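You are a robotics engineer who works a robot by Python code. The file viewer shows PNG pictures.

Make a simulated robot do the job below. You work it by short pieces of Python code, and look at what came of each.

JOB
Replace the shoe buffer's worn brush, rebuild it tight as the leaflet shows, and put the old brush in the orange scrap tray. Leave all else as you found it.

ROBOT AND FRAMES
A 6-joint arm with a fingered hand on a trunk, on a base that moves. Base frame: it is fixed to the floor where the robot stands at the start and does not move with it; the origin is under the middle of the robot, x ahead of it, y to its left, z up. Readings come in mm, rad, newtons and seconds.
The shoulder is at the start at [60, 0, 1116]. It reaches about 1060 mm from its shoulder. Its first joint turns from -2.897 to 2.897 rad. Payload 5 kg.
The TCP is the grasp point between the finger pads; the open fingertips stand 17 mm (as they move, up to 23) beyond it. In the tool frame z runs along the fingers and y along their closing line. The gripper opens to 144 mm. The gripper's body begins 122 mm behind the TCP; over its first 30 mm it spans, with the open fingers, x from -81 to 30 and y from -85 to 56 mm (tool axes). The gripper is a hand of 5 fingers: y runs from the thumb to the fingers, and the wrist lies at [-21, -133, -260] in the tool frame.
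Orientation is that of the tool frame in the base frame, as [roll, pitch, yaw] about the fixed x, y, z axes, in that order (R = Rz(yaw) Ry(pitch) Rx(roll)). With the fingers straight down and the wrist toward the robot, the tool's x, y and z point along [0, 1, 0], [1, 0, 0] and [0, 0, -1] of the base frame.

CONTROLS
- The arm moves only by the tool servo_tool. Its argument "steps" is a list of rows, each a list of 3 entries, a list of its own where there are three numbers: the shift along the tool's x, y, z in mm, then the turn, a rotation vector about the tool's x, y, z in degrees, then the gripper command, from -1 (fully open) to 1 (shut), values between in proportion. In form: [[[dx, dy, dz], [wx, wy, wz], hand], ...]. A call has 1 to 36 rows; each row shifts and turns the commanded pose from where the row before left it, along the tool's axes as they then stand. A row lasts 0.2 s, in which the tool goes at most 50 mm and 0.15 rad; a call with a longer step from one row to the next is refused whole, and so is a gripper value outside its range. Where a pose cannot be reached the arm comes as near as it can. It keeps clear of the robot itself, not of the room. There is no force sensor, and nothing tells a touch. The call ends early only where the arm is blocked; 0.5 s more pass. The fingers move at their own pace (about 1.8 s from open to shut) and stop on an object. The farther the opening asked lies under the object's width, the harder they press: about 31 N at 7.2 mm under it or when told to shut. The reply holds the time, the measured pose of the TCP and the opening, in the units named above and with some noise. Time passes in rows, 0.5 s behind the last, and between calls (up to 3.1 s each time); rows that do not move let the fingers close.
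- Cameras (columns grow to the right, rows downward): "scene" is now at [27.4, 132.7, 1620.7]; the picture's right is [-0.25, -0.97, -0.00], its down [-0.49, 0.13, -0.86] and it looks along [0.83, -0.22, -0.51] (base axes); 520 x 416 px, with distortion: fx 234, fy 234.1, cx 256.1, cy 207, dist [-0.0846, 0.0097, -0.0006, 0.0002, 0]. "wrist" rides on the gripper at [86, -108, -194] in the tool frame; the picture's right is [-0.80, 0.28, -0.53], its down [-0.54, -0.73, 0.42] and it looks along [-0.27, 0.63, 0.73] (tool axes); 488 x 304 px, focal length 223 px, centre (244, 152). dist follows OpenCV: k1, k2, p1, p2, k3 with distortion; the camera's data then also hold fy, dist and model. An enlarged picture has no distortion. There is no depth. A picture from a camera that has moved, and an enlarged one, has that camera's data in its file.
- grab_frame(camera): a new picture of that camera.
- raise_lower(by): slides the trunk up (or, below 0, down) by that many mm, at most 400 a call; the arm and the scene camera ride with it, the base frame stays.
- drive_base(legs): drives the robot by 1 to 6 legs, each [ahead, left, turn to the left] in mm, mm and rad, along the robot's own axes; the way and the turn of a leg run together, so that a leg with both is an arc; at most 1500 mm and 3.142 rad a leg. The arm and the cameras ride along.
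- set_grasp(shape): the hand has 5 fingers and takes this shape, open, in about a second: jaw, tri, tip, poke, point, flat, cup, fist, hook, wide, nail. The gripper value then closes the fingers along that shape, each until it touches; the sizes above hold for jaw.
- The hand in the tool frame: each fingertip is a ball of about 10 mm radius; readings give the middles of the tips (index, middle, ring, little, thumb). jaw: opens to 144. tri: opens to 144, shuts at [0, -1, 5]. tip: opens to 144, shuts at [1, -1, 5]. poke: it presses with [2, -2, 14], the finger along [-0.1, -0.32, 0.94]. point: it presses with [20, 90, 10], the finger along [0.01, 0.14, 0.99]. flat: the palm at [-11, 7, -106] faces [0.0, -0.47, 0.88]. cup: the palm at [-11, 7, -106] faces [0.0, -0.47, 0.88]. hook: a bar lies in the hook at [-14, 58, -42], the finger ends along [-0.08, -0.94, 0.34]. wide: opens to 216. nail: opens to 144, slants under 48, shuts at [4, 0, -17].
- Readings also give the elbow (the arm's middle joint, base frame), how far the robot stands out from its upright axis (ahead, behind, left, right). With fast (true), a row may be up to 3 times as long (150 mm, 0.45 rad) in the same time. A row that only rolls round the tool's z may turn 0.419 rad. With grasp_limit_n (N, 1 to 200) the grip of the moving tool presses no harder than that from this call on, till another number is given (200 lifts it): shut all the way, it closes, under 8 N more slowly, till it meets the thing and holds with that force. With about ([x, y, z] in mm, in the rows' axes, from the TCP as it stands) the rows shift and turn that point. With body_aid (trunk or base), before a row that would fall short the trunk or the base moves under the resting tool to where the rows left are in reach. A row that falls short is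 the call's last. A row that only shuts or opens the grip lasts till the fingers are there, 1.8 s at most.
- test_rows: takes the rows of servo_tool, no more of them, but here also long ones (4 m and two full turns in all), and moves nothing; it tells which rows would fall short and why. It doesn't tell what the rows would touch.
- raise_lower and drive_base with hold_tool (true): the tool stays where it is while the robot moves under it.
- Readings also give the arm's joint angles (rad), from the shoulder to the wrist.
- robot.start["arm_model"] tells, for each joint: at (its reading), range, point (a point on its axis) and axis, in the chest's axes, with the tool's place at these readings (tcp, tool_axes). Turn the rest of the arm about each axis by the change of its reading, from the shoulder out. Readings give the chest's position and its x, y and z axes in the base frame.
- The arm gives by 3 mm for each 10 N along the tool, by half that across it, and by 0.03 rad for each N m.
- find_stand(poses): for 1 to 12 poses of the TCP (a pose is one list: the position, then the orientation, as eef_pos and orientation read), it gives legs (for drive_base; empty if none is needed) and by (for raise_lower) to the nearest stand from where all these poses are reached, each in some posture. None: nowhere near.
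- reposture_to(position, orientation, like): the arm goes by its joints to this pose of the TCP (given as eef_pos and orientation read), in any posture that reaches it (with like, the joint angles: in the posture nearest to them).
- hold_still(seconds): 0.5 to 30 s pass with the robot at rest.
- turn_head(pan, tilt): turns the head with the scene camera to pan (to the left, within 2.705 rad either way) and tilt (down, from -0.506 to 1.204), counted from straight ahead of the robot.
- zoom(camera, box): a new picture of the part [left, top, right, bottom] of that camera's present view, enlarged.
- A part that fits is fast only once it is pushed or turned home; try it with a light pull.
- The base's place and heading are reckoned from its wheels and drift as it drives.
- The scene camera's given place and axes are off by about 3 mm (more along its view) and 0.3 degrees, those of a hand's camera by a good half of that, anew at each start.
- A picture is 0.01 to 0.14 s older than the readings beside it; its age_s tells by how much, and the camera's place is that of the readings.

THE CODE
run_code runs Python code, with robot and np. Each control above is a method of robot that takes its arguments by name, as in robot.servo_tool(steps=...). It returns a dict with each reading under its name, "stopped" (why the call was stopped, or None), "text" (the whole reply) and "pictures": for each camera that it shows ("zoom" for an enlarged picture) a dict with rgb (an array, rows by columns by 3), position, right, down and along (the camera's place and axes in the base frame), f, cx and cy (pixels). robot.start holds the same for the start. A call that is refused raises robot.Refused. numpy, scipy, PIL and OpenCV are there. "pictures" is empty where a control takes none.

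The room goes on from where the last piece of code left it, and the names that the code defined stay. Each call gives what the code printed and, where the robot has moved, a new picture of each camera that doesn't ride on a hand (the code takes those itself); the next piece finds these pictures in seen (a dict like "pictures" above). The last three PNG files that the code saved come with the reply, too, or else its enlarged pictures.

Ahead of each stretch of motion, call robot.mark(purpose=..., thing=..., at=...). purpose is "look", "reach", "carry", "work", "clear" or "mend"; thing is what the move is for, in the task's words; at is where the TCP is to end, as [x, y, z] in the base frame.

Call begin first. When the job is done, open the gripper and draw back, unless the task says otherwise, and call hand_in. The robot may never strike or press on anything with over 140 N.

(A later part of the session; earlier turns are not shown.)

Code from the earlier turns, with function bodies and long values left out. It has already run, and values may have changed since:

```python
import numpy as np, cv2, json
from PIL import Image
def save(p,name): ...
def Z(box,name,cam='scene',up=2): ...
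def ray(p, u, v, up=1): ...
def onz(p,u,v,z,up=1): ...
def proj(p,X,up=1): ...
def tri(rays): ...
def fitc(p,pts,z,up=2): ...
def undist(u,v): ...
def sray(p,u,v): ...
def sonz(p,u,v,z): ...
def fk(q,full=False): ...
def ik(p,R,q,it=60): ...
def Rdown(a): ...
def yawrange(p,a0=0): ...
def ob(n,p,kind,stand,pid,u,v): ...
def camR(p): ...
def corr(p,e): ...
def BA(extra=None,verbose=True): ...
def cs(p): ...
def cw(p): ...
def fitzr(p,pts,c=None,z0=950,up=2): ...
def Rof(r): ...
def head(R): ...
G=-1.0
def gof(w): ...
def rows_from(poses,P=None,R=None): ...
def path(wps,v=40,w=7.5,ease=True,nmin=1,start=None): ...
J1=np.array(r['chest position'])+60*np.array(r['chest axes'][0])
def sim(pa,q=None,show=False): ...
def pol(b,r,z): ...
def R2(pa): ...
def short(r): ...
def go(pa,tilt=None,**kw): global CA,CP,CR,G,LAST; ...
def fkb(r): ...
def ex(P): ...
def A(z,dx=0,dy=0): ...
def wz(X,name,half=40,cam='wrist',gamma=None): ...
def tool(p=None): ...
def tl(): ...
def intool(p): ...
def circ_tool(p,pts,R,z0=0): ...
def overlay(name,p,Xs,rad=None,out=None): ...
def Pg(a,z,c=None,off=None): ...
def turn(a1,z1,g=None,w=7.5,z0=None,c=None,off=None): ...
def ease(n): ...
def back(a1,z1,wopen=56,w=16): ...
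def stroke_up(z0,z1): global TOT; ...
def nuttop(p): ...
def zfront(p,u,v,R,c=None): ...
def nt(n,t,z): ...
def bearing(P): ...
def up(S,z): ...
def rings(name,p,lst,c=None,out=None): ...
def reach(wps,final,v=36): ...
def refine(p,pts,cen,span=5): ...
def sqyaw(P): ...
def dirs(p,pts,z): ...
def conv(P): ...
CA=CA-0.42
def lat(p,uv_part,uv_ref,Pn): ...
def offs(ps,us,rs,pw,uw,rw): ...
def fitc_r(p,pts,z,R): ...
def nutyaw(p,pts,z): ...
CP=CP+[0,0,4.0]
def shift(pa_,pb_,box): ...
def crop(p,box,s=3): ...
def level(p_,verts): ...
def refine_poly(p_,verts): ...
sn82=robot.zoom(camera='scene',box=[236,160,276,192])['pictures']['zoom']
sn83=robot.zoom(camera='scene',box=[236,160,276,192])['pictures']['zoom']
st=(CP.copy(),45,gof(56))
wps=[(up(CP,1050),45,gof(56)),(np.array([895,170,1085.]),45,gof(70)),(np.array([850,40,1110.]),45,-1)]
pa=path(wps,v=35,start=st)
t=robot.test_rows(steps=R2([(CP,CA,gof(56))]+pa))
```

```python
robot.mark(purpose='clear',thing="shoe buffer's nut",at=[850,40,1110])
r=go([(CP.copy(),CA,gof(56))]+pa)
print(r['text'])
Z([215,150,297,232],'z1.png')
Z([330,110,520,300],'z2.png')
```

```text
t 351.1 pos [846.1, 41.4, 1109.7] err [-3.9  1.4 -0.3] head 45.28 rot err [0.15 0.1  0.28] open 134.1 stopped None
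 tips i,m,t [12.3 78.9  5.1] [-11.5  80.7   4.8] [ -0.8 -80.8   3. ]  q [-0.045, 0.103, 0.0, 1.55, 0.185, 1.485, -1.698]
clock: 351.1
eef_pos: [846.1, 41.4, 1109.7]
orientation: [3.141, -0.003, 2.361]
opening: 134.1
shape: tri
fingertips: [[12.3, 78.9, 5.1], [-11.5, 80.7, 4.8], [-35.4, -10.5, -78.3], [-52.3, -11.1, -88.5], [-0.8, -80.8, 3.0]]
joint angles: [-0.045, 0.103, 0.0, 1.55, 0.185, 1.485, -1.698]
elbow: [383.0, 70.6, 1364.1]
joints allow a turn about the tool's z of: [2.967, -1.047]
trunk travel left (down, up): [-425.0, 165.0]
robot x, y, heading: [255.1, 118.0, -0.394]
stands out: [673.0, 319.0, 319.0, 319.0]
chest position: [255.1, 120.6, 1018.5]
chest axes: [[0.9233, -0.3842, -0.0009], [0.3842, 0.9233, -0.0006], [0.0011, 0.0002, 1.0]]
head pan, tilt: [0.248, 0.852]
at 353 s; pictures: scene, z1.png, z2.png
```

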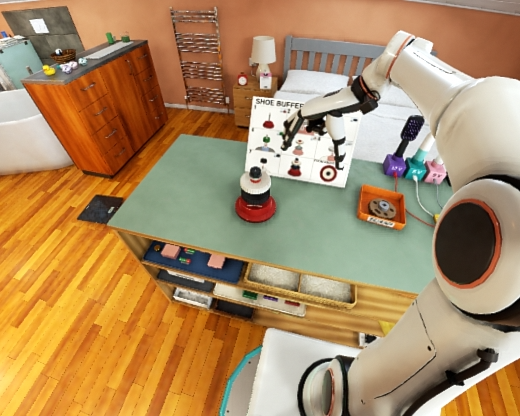

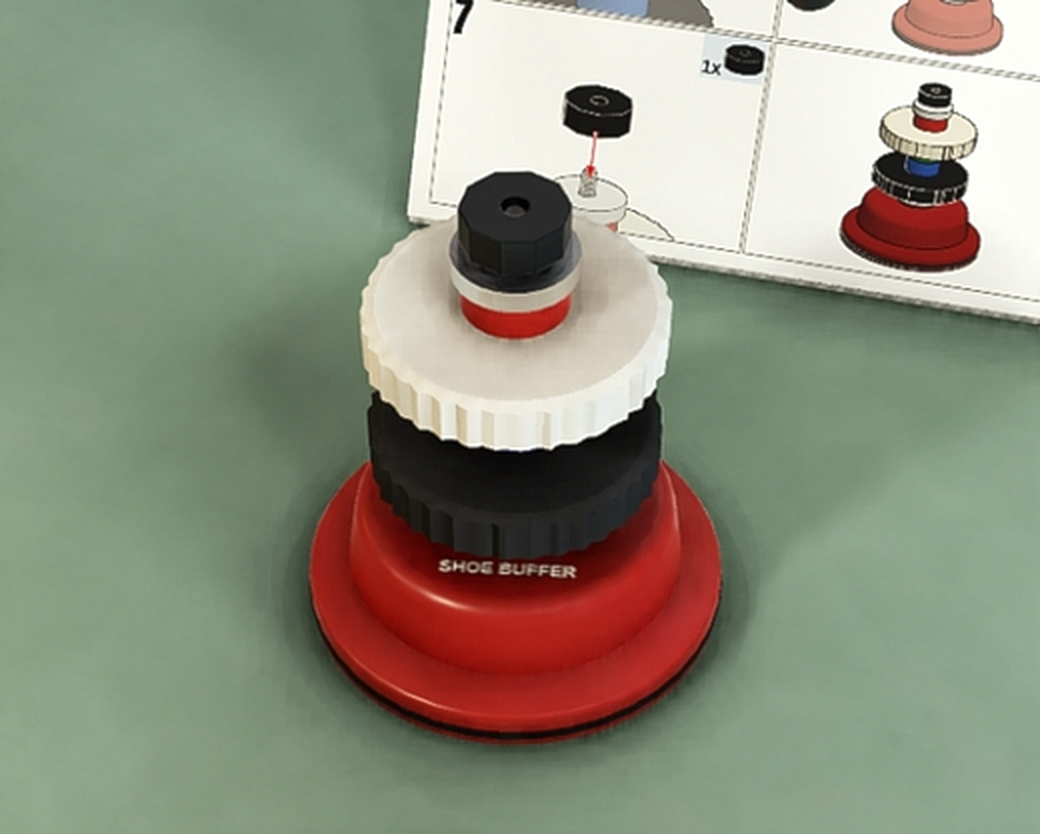

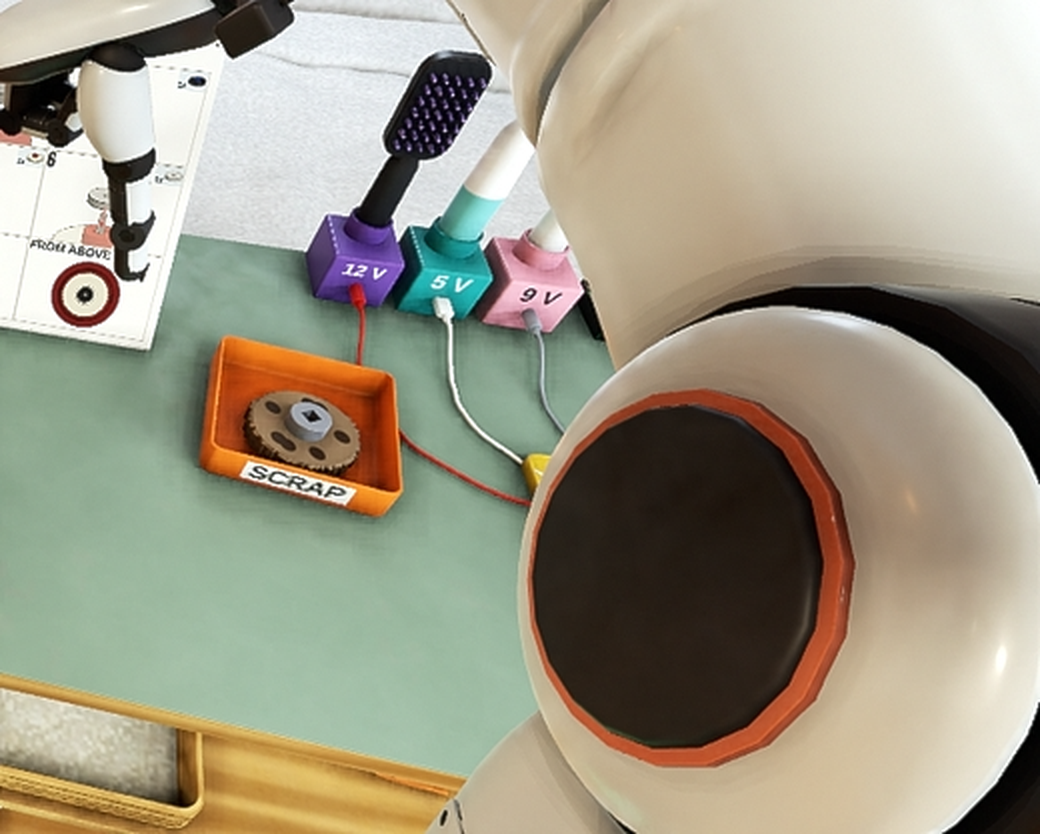

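```python
from PIL import Image
w=robot.grab_frame(camera='wrist')
Image.fromarray(np.asarray(w['pictures']['wrist']['rgb']).astype('uint8')).resize((976,608)).save('w.png')
try:
    wz(np.array([907.5,192.7,950.]),'wz.png',70,'wrist')
except Exception as e:
    print('err',e)
Z([240,160,272,192],'z1.png')
```

```text
at 356 s; pictures: w.png, wz.png, z1.png
```

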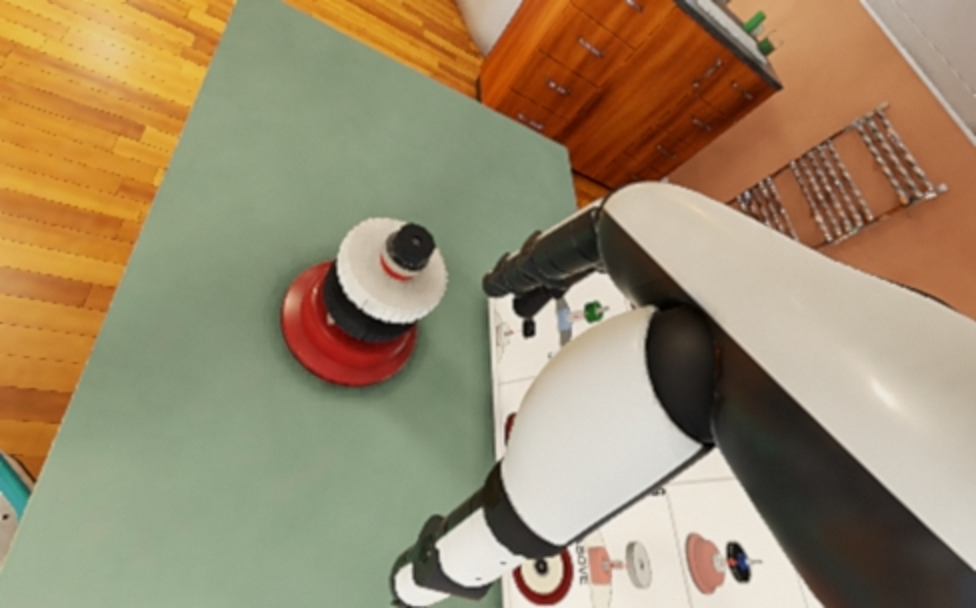

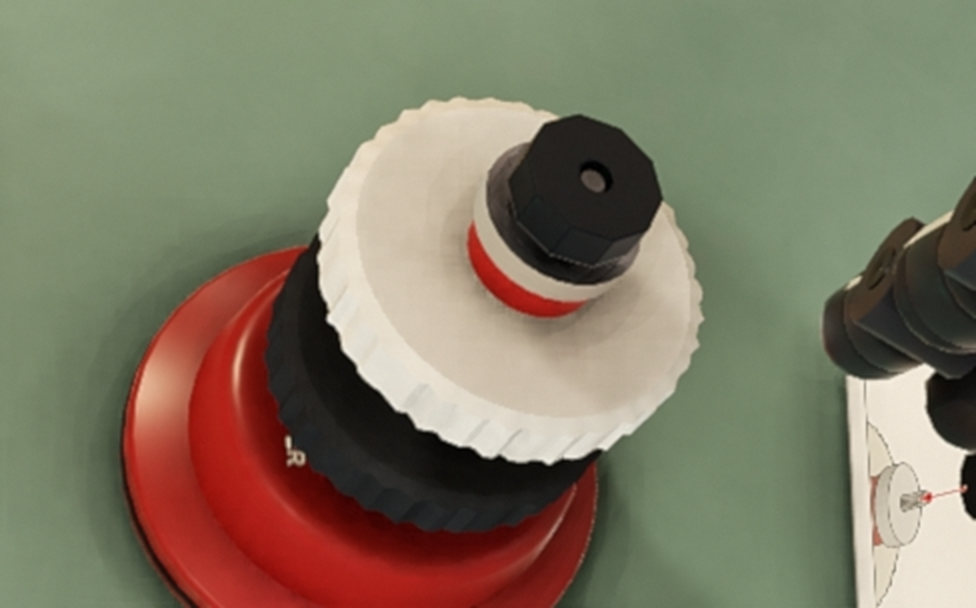

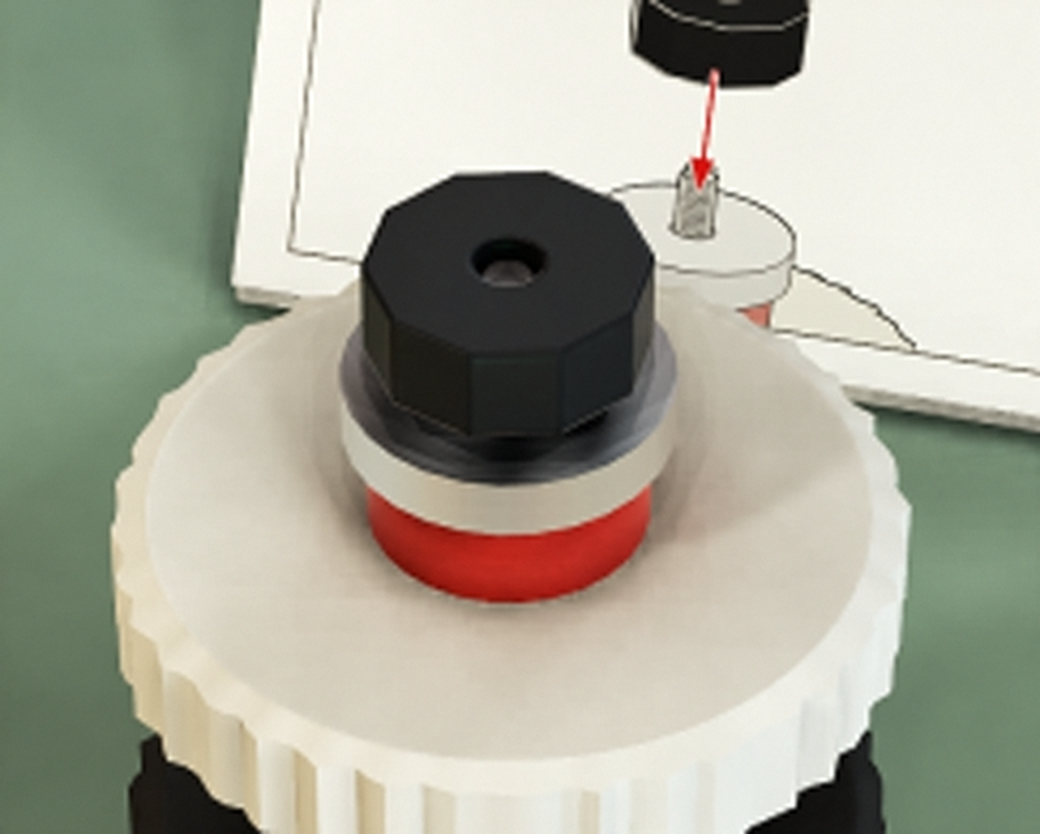

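Request:
hand_in()

```text
Handed in.
```

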